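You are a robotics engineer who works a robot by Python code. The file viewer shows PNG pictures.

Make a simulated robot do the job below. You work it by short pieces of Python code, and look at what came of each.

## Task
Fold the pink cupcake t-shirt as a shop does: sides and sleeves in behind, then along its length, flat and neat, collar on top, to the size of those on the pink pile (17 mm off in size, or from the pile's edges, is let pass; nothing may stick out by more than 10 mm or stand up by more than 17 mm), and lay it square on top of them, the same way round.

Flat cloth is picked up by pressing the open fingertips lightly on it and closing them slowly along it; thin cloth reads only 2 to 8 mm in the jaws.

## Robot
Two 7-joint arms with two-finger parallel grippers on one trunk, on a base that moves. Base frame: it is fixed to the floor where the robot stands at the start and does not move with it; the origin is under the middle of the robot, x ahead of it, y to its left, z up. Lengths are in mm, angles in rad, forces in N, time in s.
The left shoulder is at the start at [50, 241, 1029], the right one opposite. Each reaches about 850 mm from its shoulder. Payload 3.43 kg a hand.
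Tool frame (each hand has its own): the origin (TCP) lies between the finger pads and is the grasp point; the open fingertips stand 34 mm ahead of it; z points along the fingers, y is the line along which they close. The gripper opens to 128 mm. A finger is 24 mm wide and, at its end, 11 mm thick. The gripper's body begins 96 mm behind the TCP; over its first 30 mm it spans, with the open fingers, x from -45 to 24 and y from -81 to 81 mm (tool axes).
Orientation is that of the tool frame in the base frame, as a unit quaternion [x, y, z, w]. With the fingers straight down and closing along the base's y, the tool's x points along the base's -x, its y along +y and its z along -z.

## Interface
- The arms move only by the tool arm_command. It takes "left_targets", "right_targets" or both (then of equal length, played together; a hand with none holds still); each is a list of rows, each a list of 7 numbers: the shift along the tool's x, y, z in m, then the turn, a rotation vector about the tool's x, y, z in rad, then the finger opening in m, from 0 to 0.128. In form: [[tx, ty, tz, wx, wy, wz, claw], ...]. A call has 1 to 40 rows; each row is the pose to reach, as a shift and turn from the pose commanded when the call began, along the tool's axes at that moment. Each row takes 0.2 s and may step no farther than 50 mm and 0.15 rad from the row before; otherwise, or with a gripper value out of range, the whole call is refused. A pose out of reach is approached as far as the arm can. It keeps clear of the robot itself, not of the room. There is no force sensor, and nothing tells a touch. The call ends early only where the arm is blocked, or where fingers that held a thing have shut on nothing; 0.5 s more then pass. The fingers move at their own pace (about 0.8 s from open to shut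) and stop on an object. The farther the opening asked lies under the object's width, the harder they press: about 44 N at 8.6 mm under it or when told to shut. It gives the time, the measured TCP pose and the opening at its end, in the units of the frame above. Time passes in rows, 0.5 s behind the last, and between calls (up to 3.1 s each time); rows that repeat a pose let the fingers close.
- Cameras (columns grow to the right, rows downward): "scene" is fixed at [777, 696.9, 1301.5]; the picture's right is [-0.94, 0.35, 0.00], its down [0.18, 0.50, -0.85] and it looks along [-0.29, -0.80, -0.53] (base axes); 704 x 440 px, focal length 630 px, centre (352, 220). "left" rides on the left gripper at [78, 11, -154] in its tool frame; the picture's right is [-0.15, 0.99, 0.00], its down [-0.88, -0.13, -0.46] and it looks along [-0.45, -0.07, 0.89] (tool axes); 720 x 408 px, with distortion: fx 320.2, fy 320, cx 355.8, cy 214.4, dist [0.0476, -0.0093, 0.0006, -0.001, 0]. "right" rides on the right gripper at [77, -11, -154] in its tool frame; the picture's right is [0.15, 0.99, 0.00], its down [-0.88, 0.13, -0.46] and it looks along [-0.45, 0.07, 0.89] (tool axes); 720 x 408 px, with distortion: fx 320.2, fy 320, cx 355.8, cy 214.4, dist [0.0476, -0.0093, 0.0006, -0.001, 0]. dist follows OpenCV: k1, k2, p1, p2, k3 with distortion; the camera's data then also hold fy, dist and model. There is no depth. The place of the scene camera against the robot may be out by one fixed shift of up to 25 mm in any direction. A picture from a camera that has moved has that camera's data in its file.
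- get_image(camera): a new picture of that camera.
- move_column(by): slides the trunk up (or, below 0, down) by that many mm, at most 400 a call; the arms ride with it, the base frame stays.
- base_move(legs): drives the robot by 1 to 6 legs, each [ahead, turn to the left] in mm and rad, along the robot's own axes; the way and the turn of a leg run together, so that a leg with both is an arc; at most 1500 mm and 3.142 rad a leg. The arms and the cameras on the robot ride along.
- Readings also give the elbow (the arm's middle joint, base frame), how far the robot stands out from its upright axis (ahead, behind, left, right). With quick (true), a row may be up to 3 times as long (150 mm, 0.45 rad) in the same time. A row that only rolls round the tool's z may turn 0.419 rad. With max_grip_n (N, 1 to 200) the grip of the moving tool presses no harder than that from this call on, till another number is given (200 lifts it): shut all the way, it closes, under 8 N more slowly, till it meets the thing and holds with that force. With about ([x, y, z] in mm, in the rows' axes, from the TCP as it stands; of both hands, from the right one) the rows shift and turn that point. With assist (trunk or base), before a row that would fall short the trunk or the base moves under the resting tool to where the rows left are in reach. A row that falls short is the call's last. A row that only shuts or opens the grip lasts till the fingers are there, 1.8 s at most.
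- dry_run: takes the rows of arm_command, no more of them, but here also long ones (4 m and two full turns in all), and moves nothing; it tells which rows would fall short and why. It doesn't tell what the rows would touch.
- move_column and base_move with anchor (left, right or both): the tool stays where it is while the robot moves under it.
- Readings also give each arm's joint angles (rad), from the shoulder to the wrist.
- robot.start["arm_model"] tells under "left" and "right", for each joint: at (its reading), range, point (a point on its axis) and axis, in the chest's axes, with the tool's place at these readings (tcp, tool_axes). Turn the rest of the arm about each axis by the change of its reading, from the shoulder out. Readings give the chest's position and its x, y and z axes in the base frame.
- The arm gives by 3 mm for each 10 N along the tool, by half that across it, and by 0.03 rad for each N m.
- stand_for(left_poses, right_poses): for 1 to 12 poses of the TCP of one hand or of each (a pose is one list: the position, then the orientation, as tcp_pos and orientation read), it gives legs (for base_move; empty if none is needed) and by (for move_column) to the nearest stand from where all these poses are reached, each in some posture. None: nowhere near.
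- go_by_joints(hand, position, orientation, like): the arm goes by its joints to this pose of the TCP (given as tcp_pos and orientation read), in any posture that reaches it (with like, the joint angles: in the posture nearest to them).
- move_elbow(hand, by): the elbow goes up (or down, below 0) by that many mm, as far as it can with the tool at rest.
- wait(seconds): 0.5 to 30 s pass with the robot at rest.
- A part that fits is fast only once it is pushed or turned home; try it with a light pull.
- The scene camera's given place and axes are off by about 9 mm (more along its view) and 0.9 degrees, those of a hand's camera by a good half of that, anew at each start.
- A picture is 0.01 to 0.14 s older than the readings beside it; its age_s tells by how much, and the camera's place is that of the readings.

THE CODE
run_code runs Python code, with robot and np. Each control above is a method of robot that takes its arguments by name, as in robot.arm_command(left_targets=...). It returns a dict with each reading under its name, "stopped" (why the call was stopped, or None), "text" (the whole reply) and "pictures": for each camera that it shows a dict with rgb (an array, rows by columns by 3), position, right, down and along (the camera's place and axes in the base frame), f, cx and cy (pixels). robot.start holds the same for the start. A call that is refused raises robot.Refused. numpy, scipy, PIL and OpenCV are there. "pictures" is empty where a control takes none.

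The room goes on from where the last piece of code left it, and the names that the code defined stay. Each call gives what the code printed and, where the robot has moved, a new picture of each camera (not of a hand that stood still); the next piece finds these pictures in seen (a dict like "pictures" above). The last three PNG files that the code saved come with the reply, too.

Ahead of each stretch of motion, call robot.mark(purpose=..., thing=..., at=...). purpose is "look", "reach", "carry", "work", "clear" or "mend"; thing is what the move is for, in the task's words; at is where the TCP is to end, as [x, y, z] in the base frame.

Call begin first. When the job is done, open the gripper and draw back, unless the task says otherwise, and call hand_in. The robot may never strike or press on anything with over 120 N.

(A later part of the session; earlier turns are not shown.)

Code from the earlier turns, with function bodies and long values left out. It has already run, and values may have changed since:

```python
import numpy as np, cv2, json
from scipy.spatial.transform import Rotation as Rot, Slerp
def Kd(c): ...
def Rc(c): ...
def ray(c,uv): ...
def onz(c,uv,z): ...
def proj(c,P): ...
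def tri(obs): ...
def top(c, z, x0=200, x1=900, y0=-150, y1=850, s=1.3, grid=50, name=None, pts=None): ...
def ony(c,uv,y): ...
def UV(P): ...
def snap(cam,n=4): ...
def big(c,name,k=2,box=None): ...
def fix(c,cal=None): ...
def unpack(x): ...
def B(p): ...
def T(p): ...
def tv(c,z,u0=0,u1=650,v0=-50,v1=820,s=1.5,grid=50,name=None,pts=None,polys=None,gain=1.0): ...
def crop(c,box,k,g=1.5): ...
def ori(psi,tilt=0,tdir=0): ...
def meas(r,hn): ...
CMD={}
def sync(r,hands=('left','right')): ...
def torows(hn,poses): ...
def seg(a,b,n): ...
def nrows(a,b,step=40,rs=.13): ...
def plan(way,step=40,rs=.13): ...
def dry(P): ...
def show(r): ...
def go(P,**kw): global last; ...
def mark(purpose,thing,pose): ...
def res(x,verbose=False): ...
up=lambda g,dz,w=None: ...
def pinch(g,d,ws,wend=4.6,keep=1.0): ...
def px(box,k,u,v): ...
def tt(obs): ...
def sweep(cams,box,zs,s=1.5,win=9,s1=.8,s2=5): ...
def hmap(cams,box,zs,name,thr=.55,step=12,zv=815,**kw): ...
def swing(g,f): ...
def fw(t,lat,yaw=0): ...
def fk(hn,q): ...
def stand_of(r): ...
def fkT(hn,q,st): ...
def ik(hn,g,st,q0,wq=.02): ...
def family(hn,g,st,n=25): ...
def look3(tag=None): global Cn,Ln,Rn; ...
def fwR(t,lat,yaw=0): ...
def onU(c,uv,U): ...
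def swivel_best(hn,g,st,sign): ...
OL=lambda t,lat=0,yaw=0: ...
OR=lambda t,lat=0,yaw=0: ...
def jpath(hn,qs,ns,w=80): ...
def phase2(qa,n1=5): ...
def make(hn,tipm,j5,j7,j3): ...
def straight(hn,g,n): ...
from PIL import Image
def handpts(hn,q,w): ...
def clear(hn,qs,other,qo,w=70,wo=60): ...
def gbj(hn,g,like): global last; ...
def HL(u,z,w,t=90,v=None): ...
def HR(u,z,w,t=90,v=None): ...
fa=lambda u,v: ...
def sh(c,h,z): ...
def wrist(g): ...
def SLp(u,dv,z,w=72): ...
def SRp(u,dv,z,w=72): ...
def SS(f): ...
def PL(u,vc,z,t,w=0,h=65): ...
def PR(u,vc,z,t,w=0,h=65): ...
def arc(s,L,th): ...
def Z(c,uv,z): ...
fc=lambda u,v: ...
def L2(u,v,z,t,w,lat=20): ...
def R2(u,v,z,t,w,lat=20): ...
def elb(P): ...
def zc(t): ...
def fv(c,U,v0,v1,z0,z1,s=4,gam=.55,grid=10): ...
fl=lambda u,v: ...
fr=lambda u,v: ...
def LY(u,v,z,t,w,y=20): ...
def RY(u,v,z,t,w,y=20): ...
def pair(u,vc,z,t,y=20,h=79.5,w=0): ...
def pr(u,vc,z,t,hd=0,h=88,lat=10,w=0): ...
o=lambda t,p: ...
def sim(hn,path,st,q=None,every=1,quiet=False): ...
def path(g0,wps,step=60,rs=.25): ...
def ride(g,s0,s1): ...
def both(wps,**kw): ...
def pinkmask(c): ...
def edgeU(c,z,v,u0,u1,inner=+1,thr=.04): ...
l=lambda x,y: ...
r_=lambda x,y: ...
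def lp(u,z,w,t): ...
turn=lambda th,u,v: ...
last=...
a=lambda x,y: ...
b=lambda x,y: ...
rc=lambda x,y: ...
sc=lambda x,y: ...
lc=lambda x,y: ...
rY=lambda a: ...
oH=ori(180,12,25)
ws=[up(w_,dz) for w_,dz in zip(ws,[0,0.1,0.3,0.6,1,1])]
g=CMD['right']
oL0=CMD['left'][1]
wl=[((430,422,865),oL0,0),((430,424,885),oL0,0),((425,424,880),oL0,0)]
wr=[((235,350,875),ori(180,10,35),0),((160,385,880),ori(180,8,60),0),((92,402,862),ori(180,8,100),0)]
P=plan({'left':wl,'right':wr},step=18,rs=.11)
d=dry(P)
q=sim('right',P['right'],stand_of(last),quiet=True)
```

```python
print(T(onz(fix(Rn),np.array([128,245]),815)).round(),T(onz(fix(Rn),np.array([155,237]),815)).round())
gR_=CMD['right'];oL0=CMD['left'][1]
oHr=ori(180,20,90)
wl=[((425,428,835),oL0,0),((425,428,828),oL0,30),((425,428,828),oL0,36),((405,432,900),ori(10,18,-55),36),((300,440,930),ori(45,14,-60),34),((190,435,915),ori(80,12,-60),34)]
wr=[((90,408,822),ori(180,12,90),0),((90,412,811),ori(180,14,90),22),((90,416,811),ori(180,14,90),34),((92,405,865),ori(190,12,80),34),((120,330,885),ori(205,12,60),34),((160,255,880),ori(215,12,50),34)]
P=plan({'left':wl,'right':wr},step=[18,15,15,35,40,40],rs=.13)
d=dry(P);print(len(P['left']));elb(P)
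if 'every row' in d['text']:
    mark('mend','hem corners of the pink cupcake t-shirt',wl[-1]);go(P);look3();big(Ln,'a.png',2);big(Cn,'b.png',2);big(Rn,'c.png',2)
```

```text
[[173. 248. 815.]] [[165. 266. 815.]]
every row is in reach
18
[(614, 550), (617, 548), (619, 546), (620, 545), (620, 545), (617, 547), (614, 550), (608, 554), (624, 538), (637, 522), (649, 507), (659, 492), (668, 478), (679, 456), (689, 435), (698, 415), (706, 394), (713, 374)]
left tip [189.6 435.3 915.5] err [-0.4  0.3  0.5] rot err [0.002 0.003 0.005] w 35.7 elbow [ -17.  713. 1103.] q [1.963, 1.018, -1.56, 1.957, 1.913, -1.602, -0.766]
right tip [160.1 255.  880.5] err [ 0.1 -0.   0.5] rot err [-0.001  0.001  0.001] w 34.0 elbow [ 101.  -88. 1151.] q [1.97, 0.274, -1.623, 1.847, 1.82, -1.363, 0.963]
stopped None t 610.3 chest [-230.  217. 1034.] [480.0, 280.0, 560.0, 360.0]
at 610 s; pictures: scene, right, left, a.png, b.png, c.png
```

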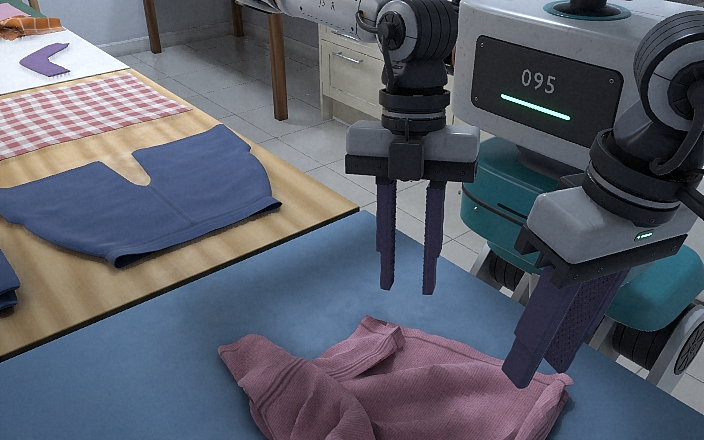

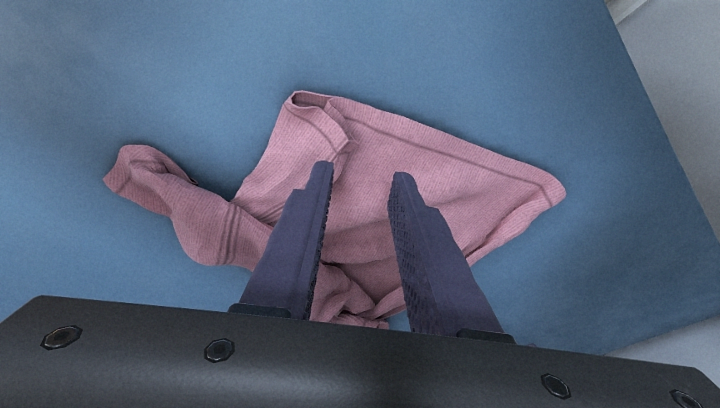

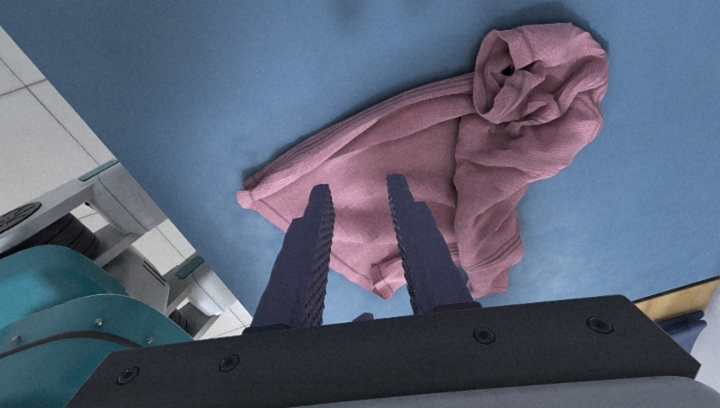

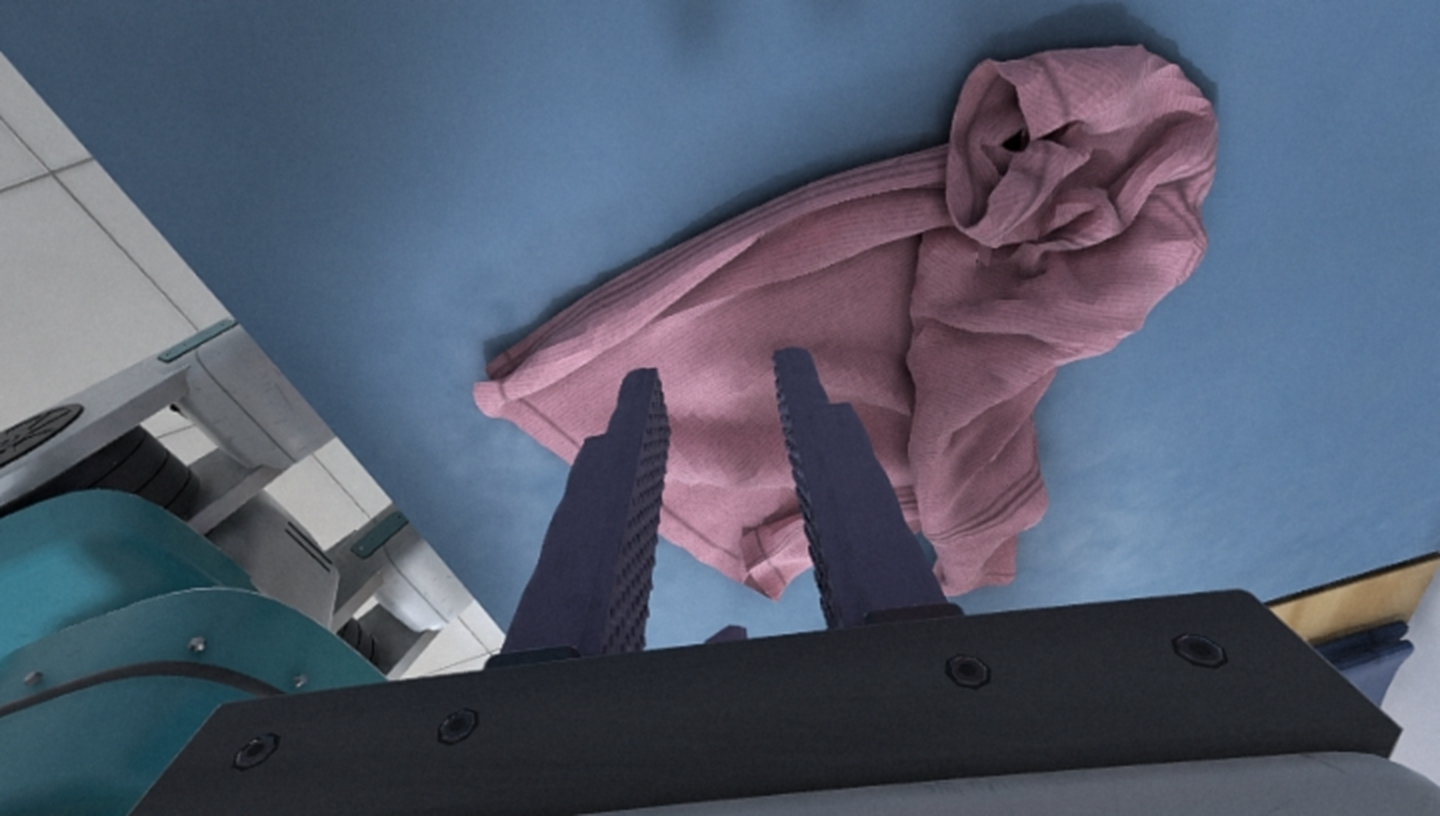

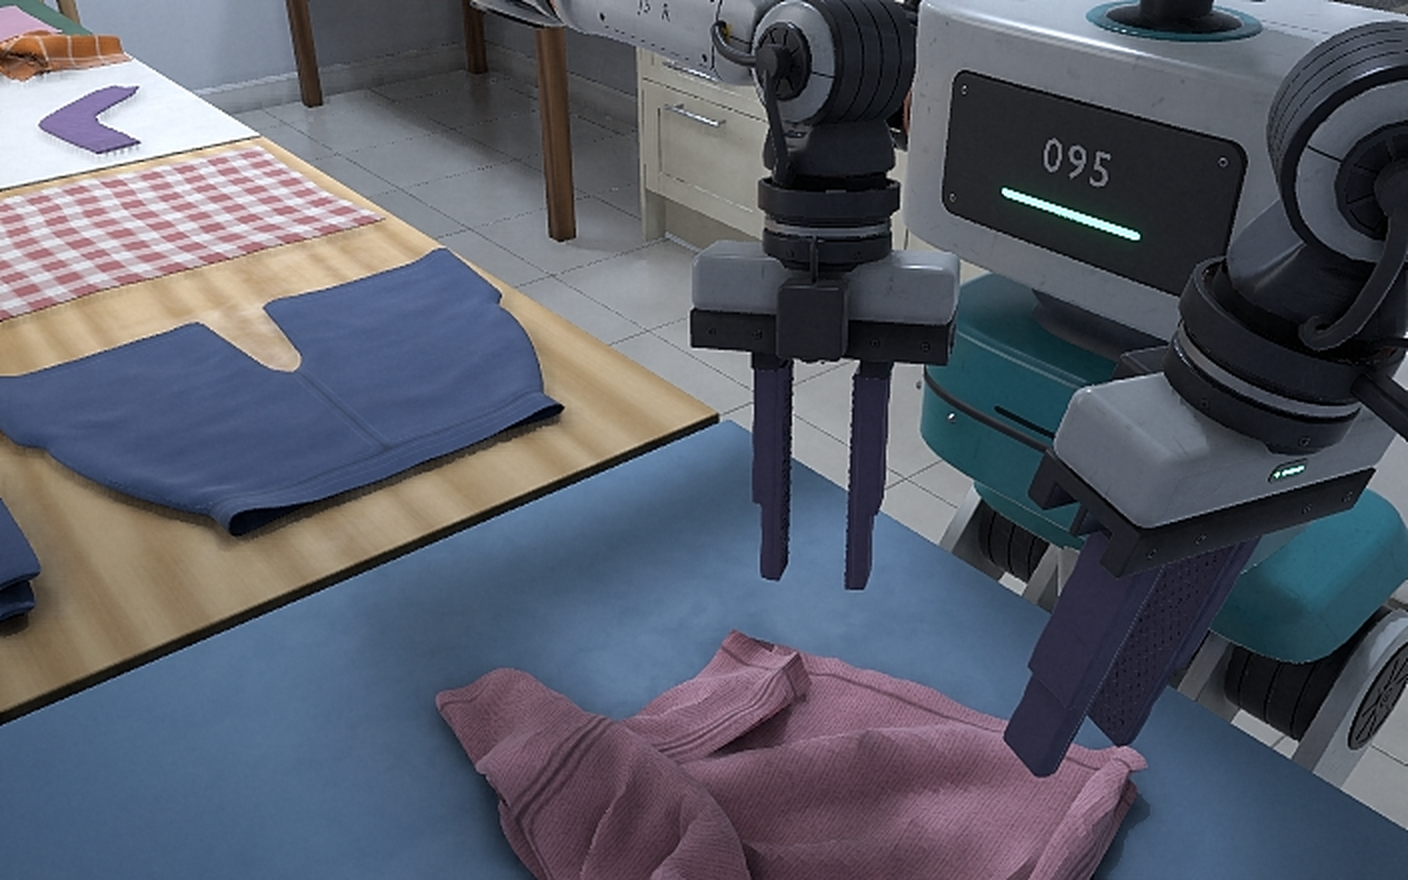

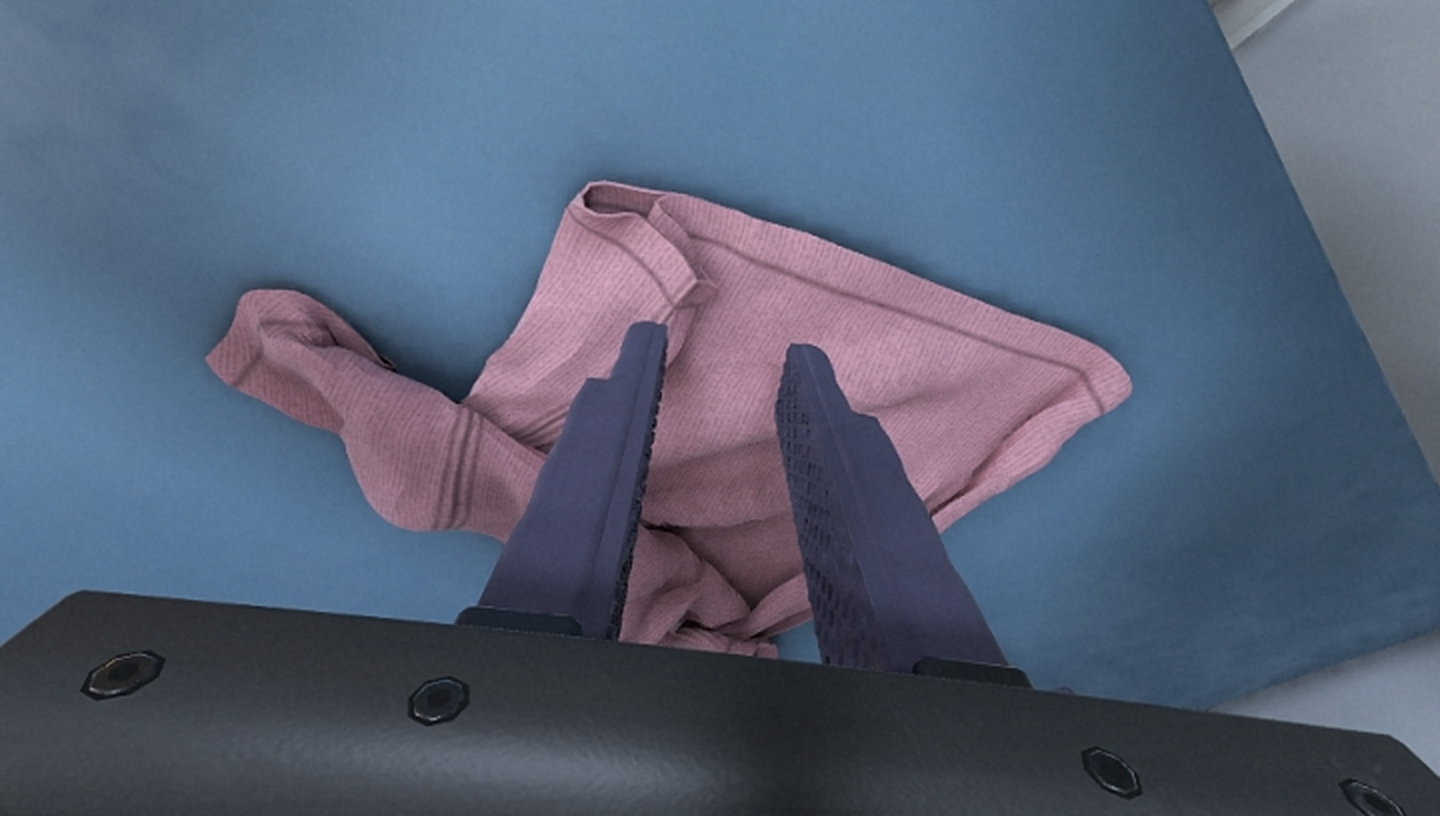

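```python
big(Ln,'a.png',6,(440,10,620,200));tv(Cn,810,50,350,150,450,s=3.2,grid=20,name='b.png');tv(Rn,810,50,350,150,450,s=3.2,grid=20,name='c.png')
print('Rseam',tt([(Cn,(402,328)),(Rn,(349,140))]),'Rflap edge',tt([(Cn,(404,346)),(Rn,(358,146))]))
print('Lcorner',tt([(Cn,(573,382)),(Ln,(237,194))]),tt([(Cn,(568,390)),(Ln,(243,172))]))
for hn in('left',):print(fkT(hn,np.array(last[hn+'_joint angles']),stand_of(last))[2].round())
```

```text
Rseam (array([164.7, 251.1, 819.9]), [[-1.3, -0.1], [2.0, -0.1]]) Rflap edge (array([170.4, 263.6, 804.8]), [[0.4, -0.0], [-0.5, -0.0]])
Lcorner (array([ 77.9, 417.7, 809. ]), [[-1.1, -1.3], [-0.6, -1.6]]) (array([ 93.4, 428.5, 808.5]), [[4.3, 4.2], [2.8, 5.5]])
[[-181.  394. 1034.]
 [-182.  458. 1034.]
 [-137.  538. 1053.]
 [ -17.  712. 1103.]
 [  50.  647. 1132.]
 [ 162.  483. 1180.]
 [ 167.  473. 1126.]]
at 610 s; pictures: a.png, b.png, c.png
```

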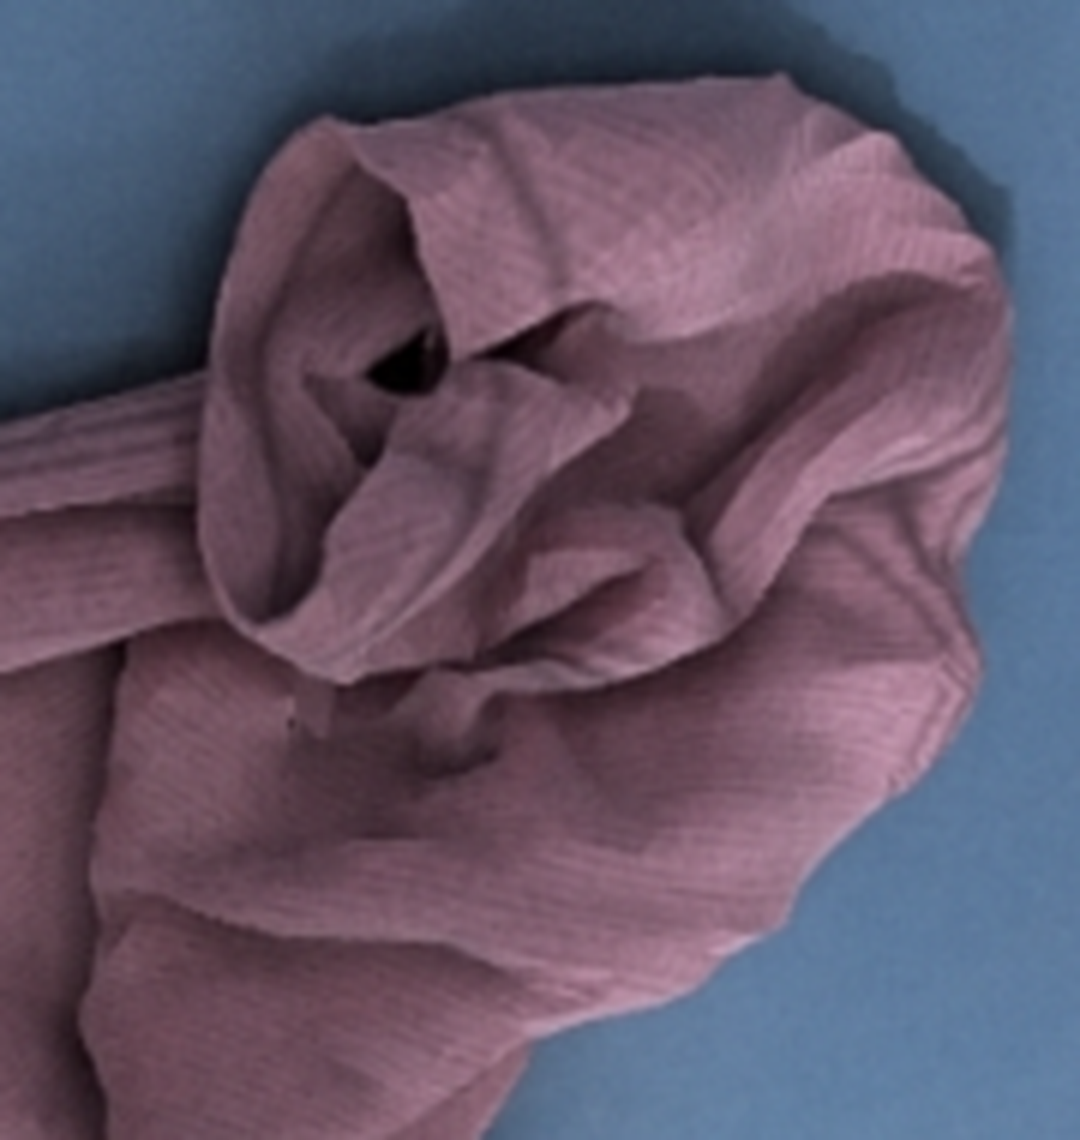

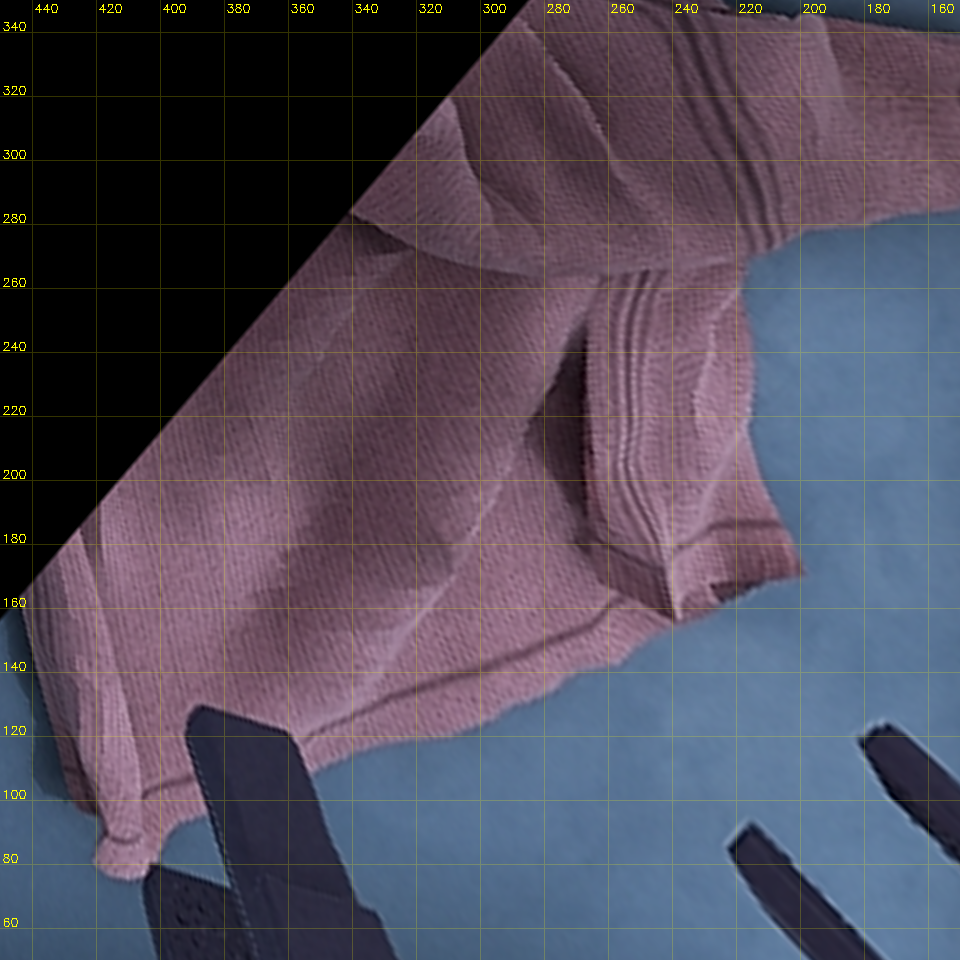

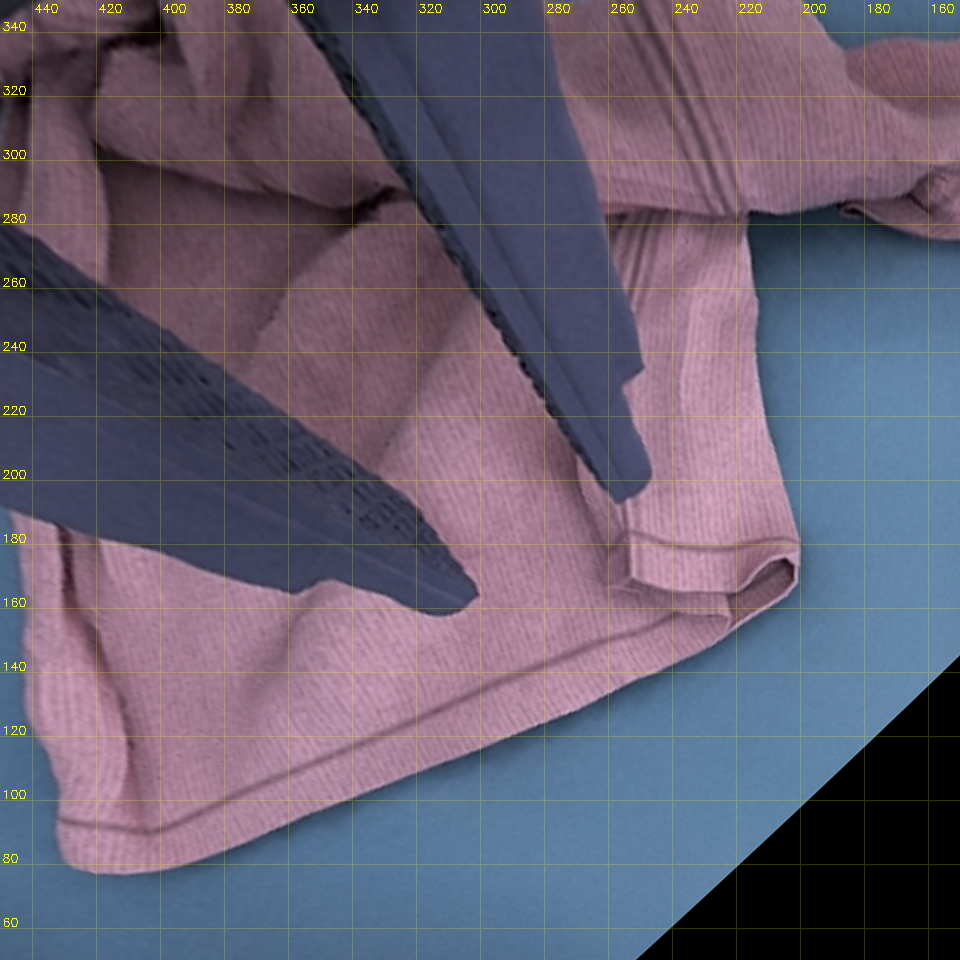

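```python
oA=ori(10,12,178);oH=ori(182,5,20)
gl=((104,420,804.6),oA,38);gr=((179,253,809.3),oH,28)
P=plan({'left':[((130,425,860),ori(35,8,-150),38),((106,420,822),oA,38),gl],'right':[((170,254,855),ori(195,8,35),30),((177,253,830),oH,28),gr]},step=[35,30,10],rs=.14)
P['left']+=pinch(gl,(0.17,0.98,0)*np.array([-1,1,1]),[31,24,17,10,0,0],keep=0.2)
P['right']+=pinch(gr,(0,1,0),[24,20,15,10,0,0],keep=0)
d=dry(P);elb(P)
if 'every row' in d['text']:
    mark('mend','hem corners of the pink cupcake t-shirt',gl);go(P)
    P=plan({'left':[((110,418,855),ori(8,8,178),0)],'right':[((175,240,858),oH,0)]},step=14);go(P)
    look3();big(Ln,'a.png',2);big(Cn,'b.png',2);big(Rn,'c.png',2)
```

```text
every row is in reach
[(712, 372), (711, 370), (709, 367), (706, 364), (703, 361), (699, 357), (696, 355), (693, 354), (690, 352), (686, 350), (686, 348), (687, 347), (687, 346), (688, 346), (688, 345), (689, 345), (689, 345), (690, 345), (690, 345)]
left tip [103.3 423.2 805.2] err [-0.1 -0.1  0.6] rot err [-0.002 -0.001  0.002] w 2.7 elbow [  23.  690. 1064.] q [1.728, 0.901, -1.63, 2.075, 1.878, -1.665, -1.789]
right tip [179.2 252.8 809.8] err [ 0.2 -0.2  0.5] rot err [0.002 0.    0.002] w 2.7 elbow [ 115.  -49. 1130.] q [1.902, 0.148, -1.78, 1.7, 1.799, -1.342, 1.471]
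stopped None t 620.3 chest [-230.  217. 1033.] [480.0, 280.0, 530.0, 320.0]
left tip [109.4 418.5 854.8] err [-0.6  0.5 -0.2] rot err [ 0.001  0.003 -0.   ] w 2.7 elbow [  22.  687. 1085.] q [1.815, 0.888, -1.548, 2.079, 1.943, -1.737, -1.784]
right tip [174.6 240.3 858.2] err [-0.4  0.3  0.2] rot err [0.002 0.    0.002] w 2.7 elbow [ 104.  -63. 1155.] q [1.986, 0.197, -1.723, 1.716, 1.888, -1.414, 1.443]
stopped None t 622.1 chest [-230.  217. 1033.] [470.0, 280.0, 530.0, 330.0]
at 622 s; pictures: scene, right, left, a.png, b.png, c.png
```

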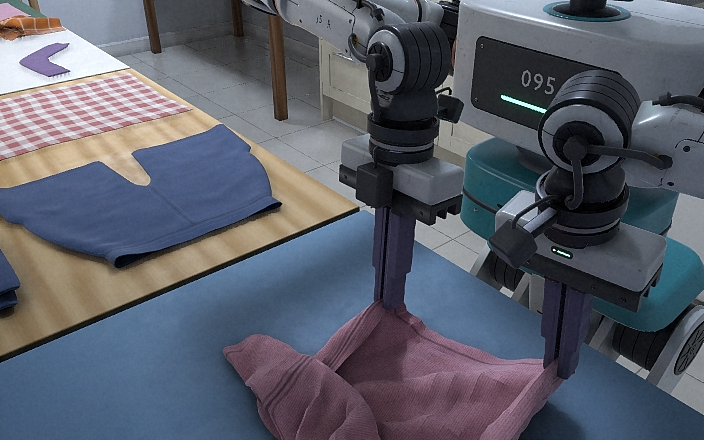

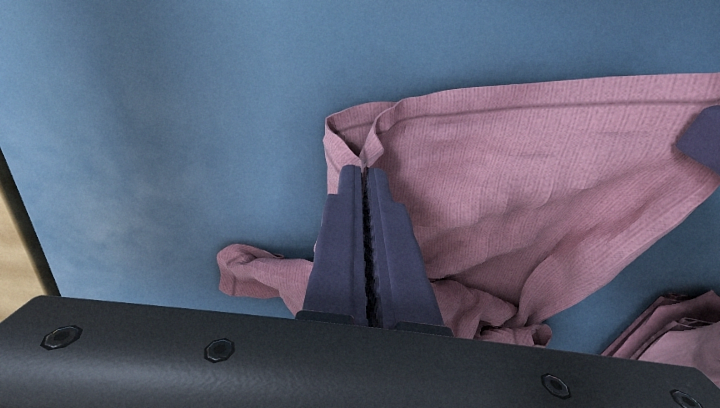

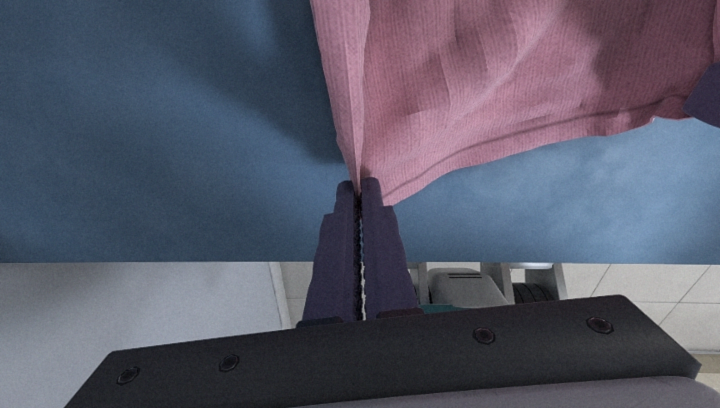

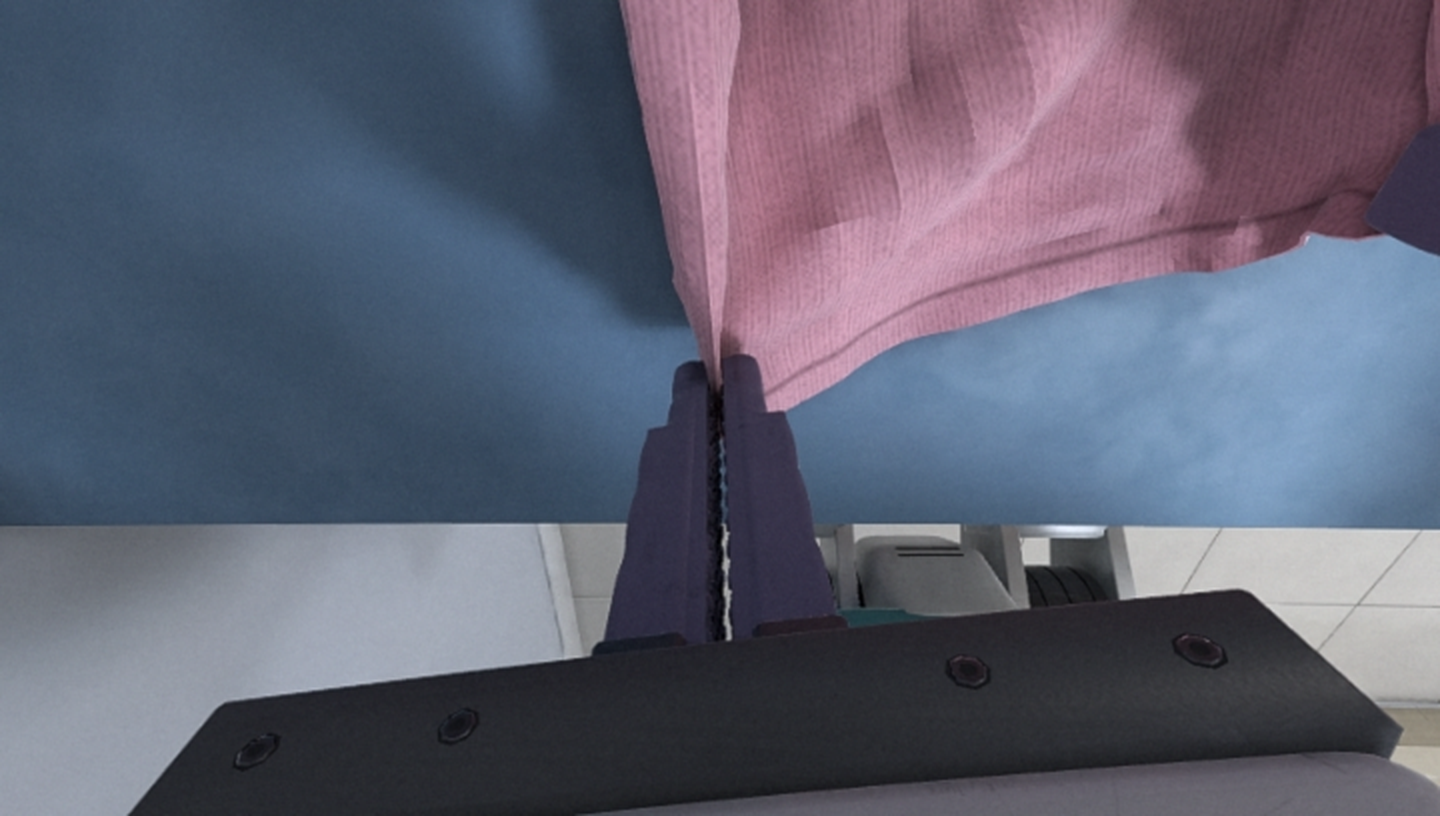

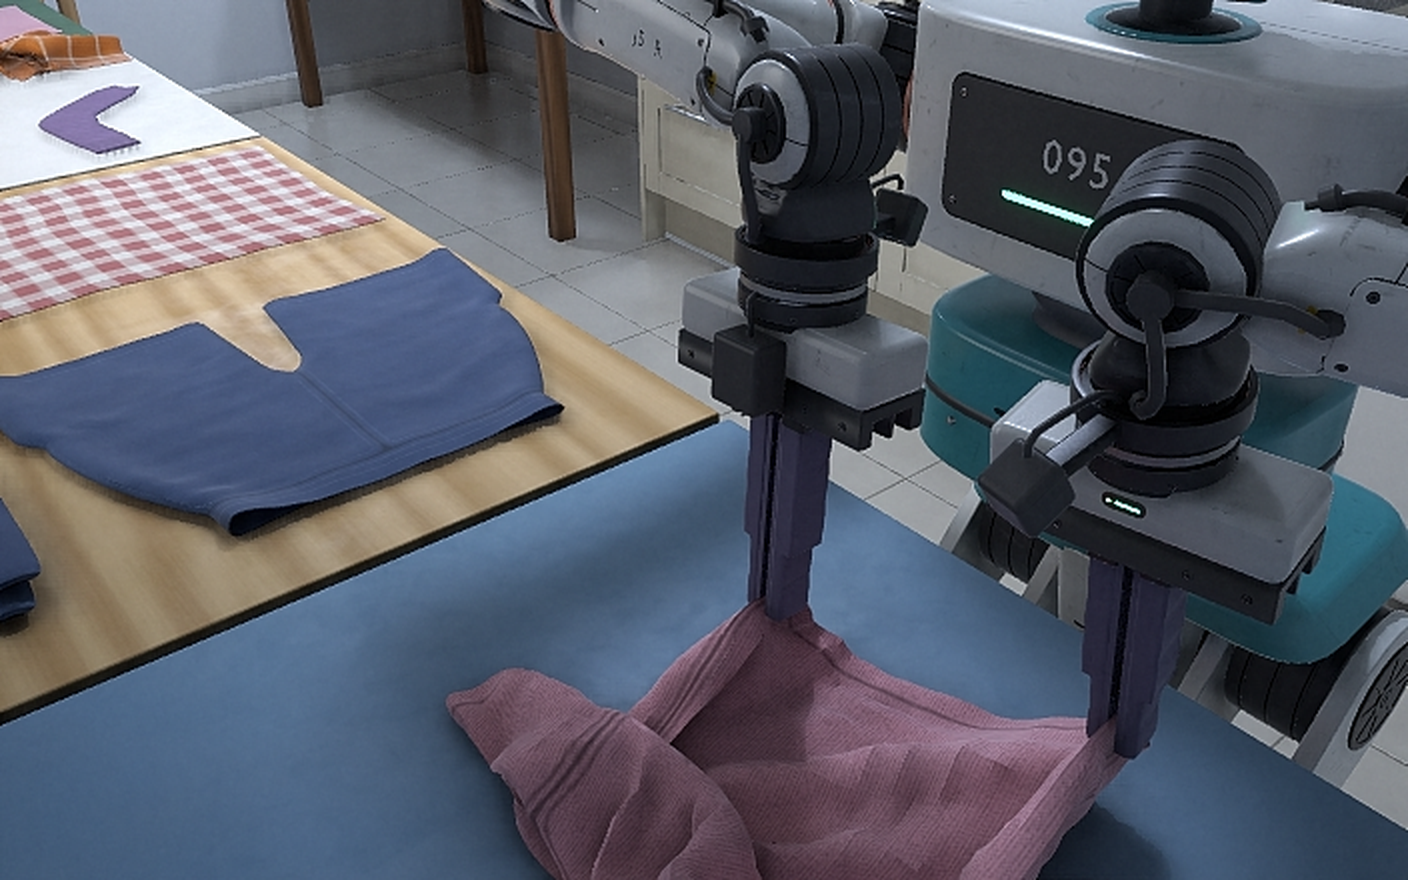

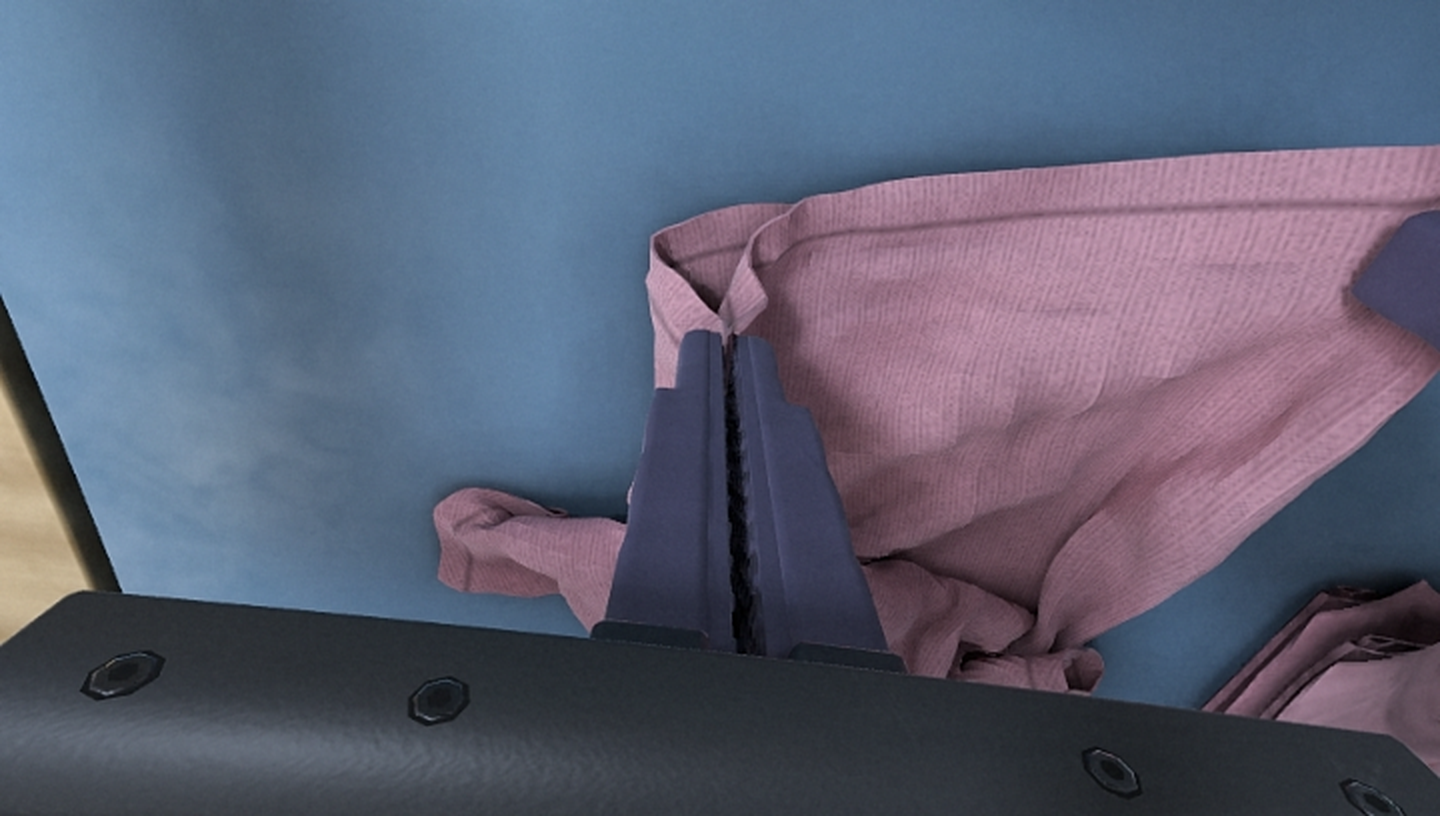

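```python
def HH(u,z,t,h=145,vc=235,w=0,lat=0): 
    rx=lambda a:Rot.from_rotvec([np.radians(a),0,0])
    return ((u,vc+h,z),rY(t)*rx(-lat)*ori(0),w),((u,vc-h,z),rY(t)*rx(lat)*ori(180),w)
def two(wps,**kw):
    return plan({'left':[w_[0] for w_ in wps],'right':[w_[1] for w_ in wps]},**kw)
wps=[HH(190,950,10,h=125,vc=275),HH(270,1070,35,h=142,vc=245),HH(345,1190,58),HH(410,1290,72)]
P=two(wps,step=32,rs=.12)
d=dry(P);print(len(P['left']));elb(P)
if 'every row' in d['text']:
    mark('mend','pink cupcake t-shirt',wps[-1][0]);go(P);look3();big(Ln,'a.png',2);big(Cn,'b.png',2);big(Rn,'c.png',2)
```

```text
every row is in reach
19
[(683, 349), (678, 356), (674, 362), (669, 370), (665, 377), (661, 381), (658, 386), (654, 390), (650, 395), (647, 400), (643, 405), (640, 411), (637, 417), (633, 423), (629, 430), (623, 443), (617, 456), (609, 470), (601, 484)]
left tip [ 409.8  377.3 1291. ] err [-0.2 -2.7  1. ] rot err [ 0.005  0.003 -0.002] w 2.9 elbow [  30.  598. 1213.] q [2.26, 0.529, -1.407, 1.44, 1.108, -1.377, -2.234]
right tip [ 408.4   92.7 1291.9] err [-1.6  2.7  1.9] rot err [-0.002  0.003  0.005] w 3.1 elbow [  12. -142. 1248.] q [2.419, 0.456, -1.642, 1.412, 1.239, -1.276, 1.018]
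stopped None t 626.6 chest [-230.  217. 1034.] [640.0, 280.0, 450.0, 420.0]
at 629 s; pictures: scene, right, left, a.png, b.png, c.png
```

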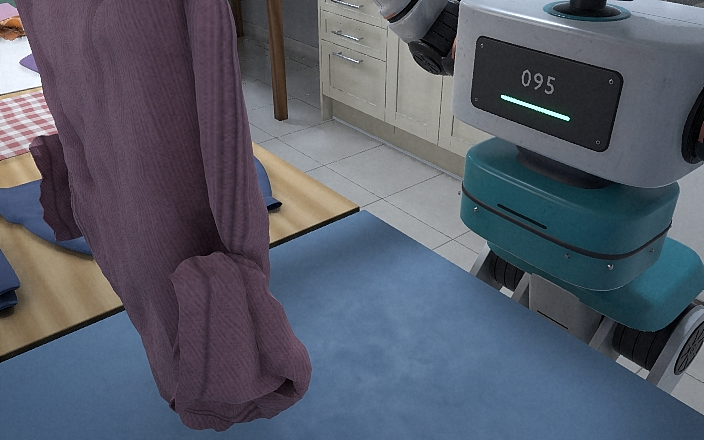

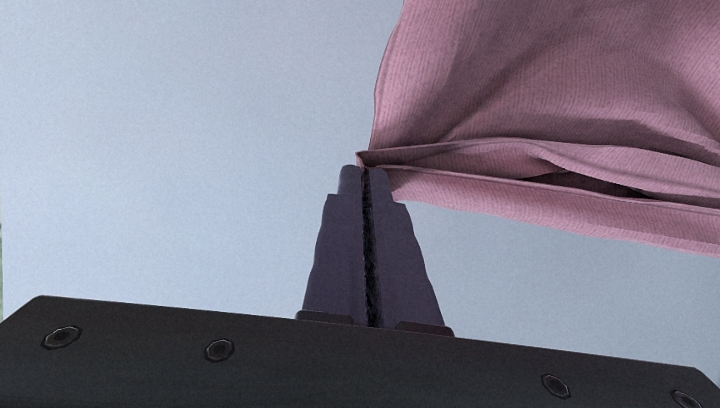

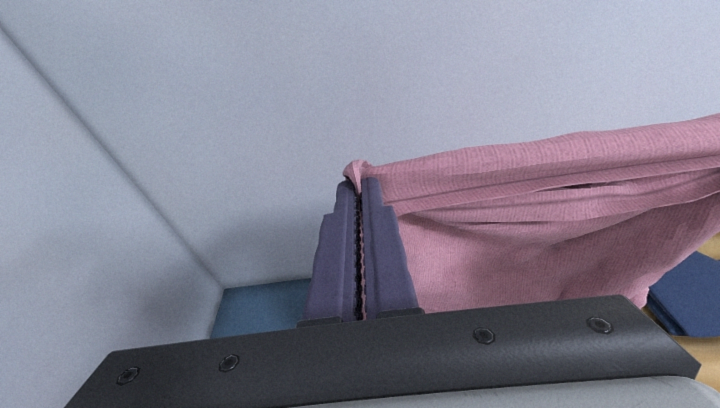

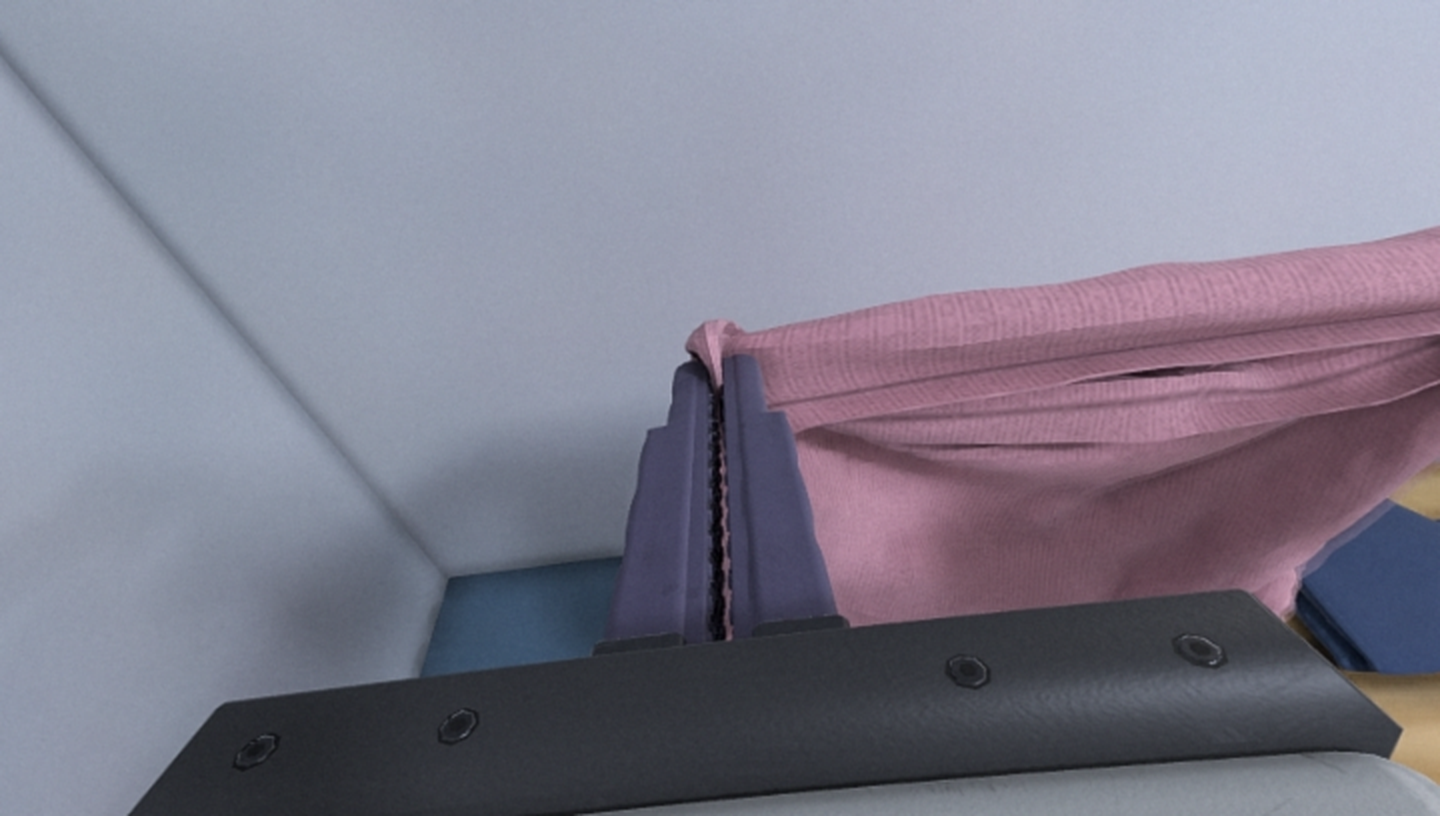

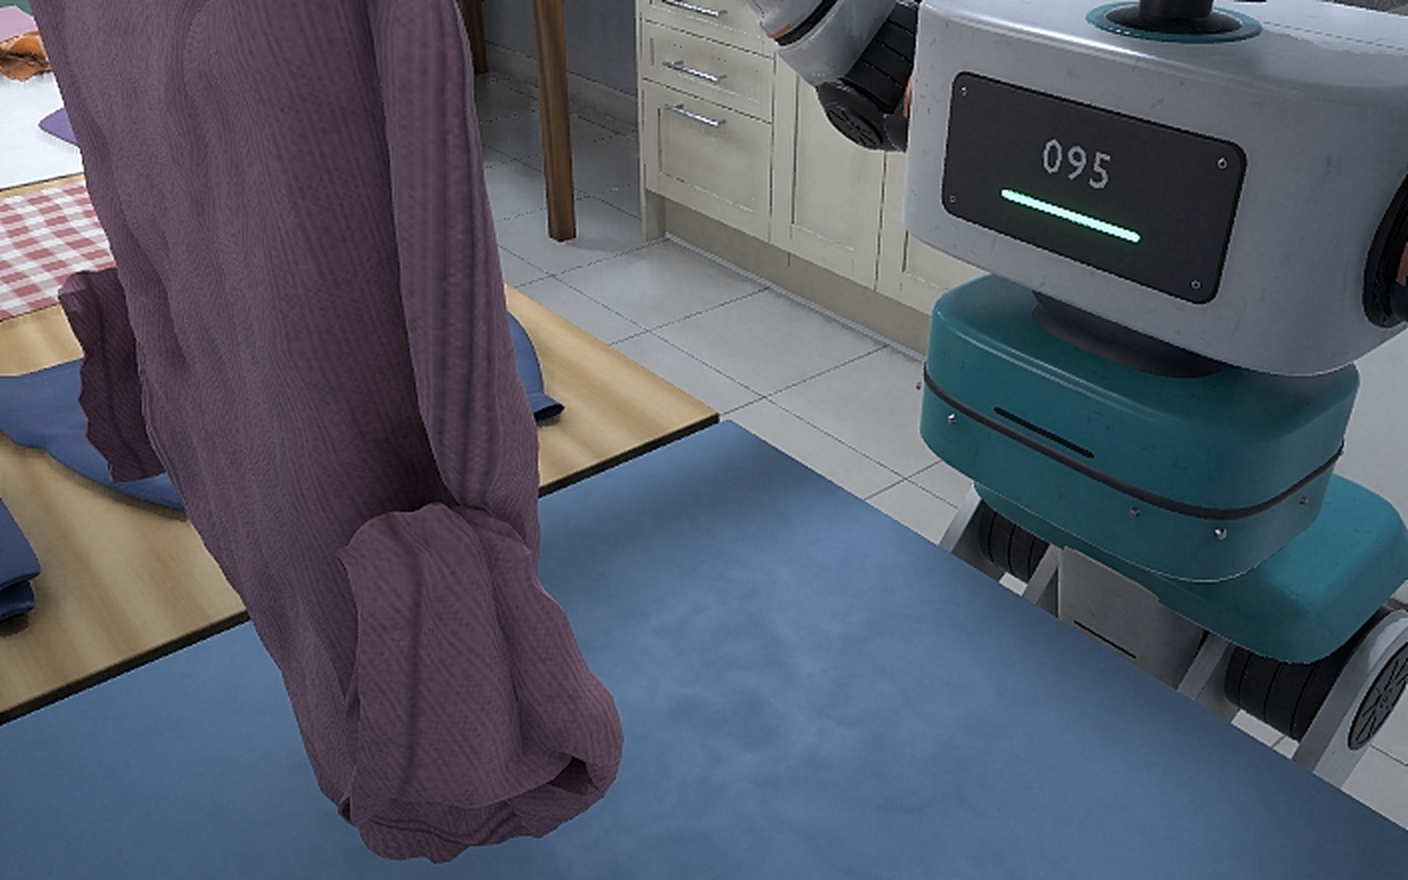

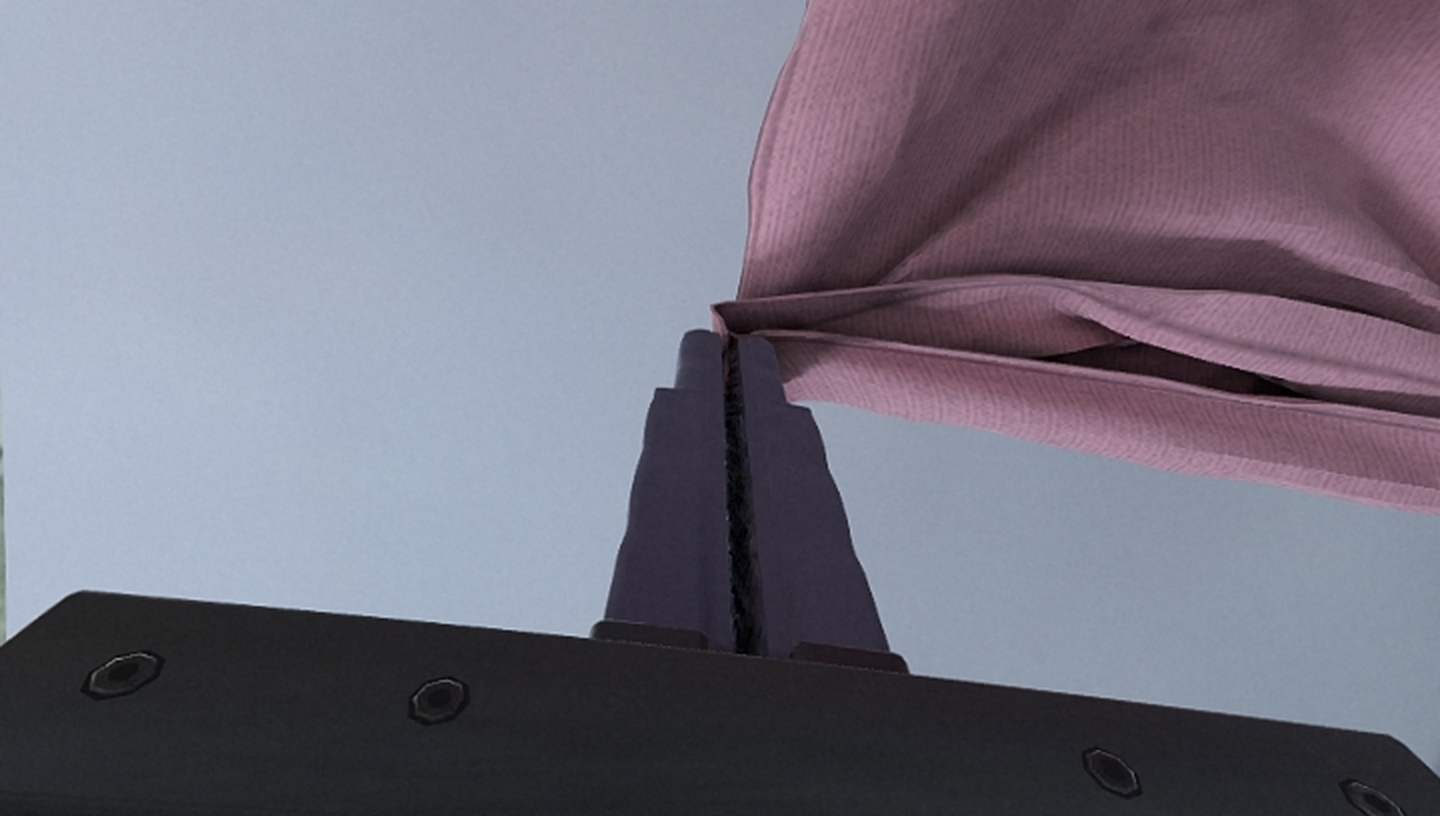

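```python
print(T(fix(Cn)['position']).round())
for U_ in (400,430,460):print(U_,onU(Cn,np.array([[215,430],[172,405],[225,255],[305,370],[30,142],[55,240],[125,305]]),U_).round().tolist())
im=Cn['rgb'];Image.fromarray((255*(im[200:440,100:340]/255.)**.6).astype(np.uint8)).resize((1200,1200),Image.LANCZOS).save('a.png')
```

```text
[ 554.  635. 1294.]
400 [[400.0, 250.0, 830.0], [400.0, 144.0, 774.0], [400.0, 320.0, 1061.0], [400.0, 405.0, 1022.0], [400.0, -174.0, 974.0], [400.0, -202.0, 815.0], [400.0, 61.0, 861.0]]
430 [[430.0, 325.0, 921.0], [430.0, 240.0, 876.0], [430.0, 381.0, 1107.0], [430.0, 450.0, 1075.0], [430.0, -16.0, 1037.0], [430.0, -39.0, 909.0], [430.0, 174.0, 946.0]]
460 [[460.0, 400.0, 1012.0], [460.0, 336.0, 977.0], [460.0, 443.0, 1152.0], [460.0, 495.0, 1128.0], [460.0, 142.0, 1099.0], [460.0, 125.0, 1002.0], [460.0, 286.0, 1030.0]]
at 629 s; pictures: a.png
```

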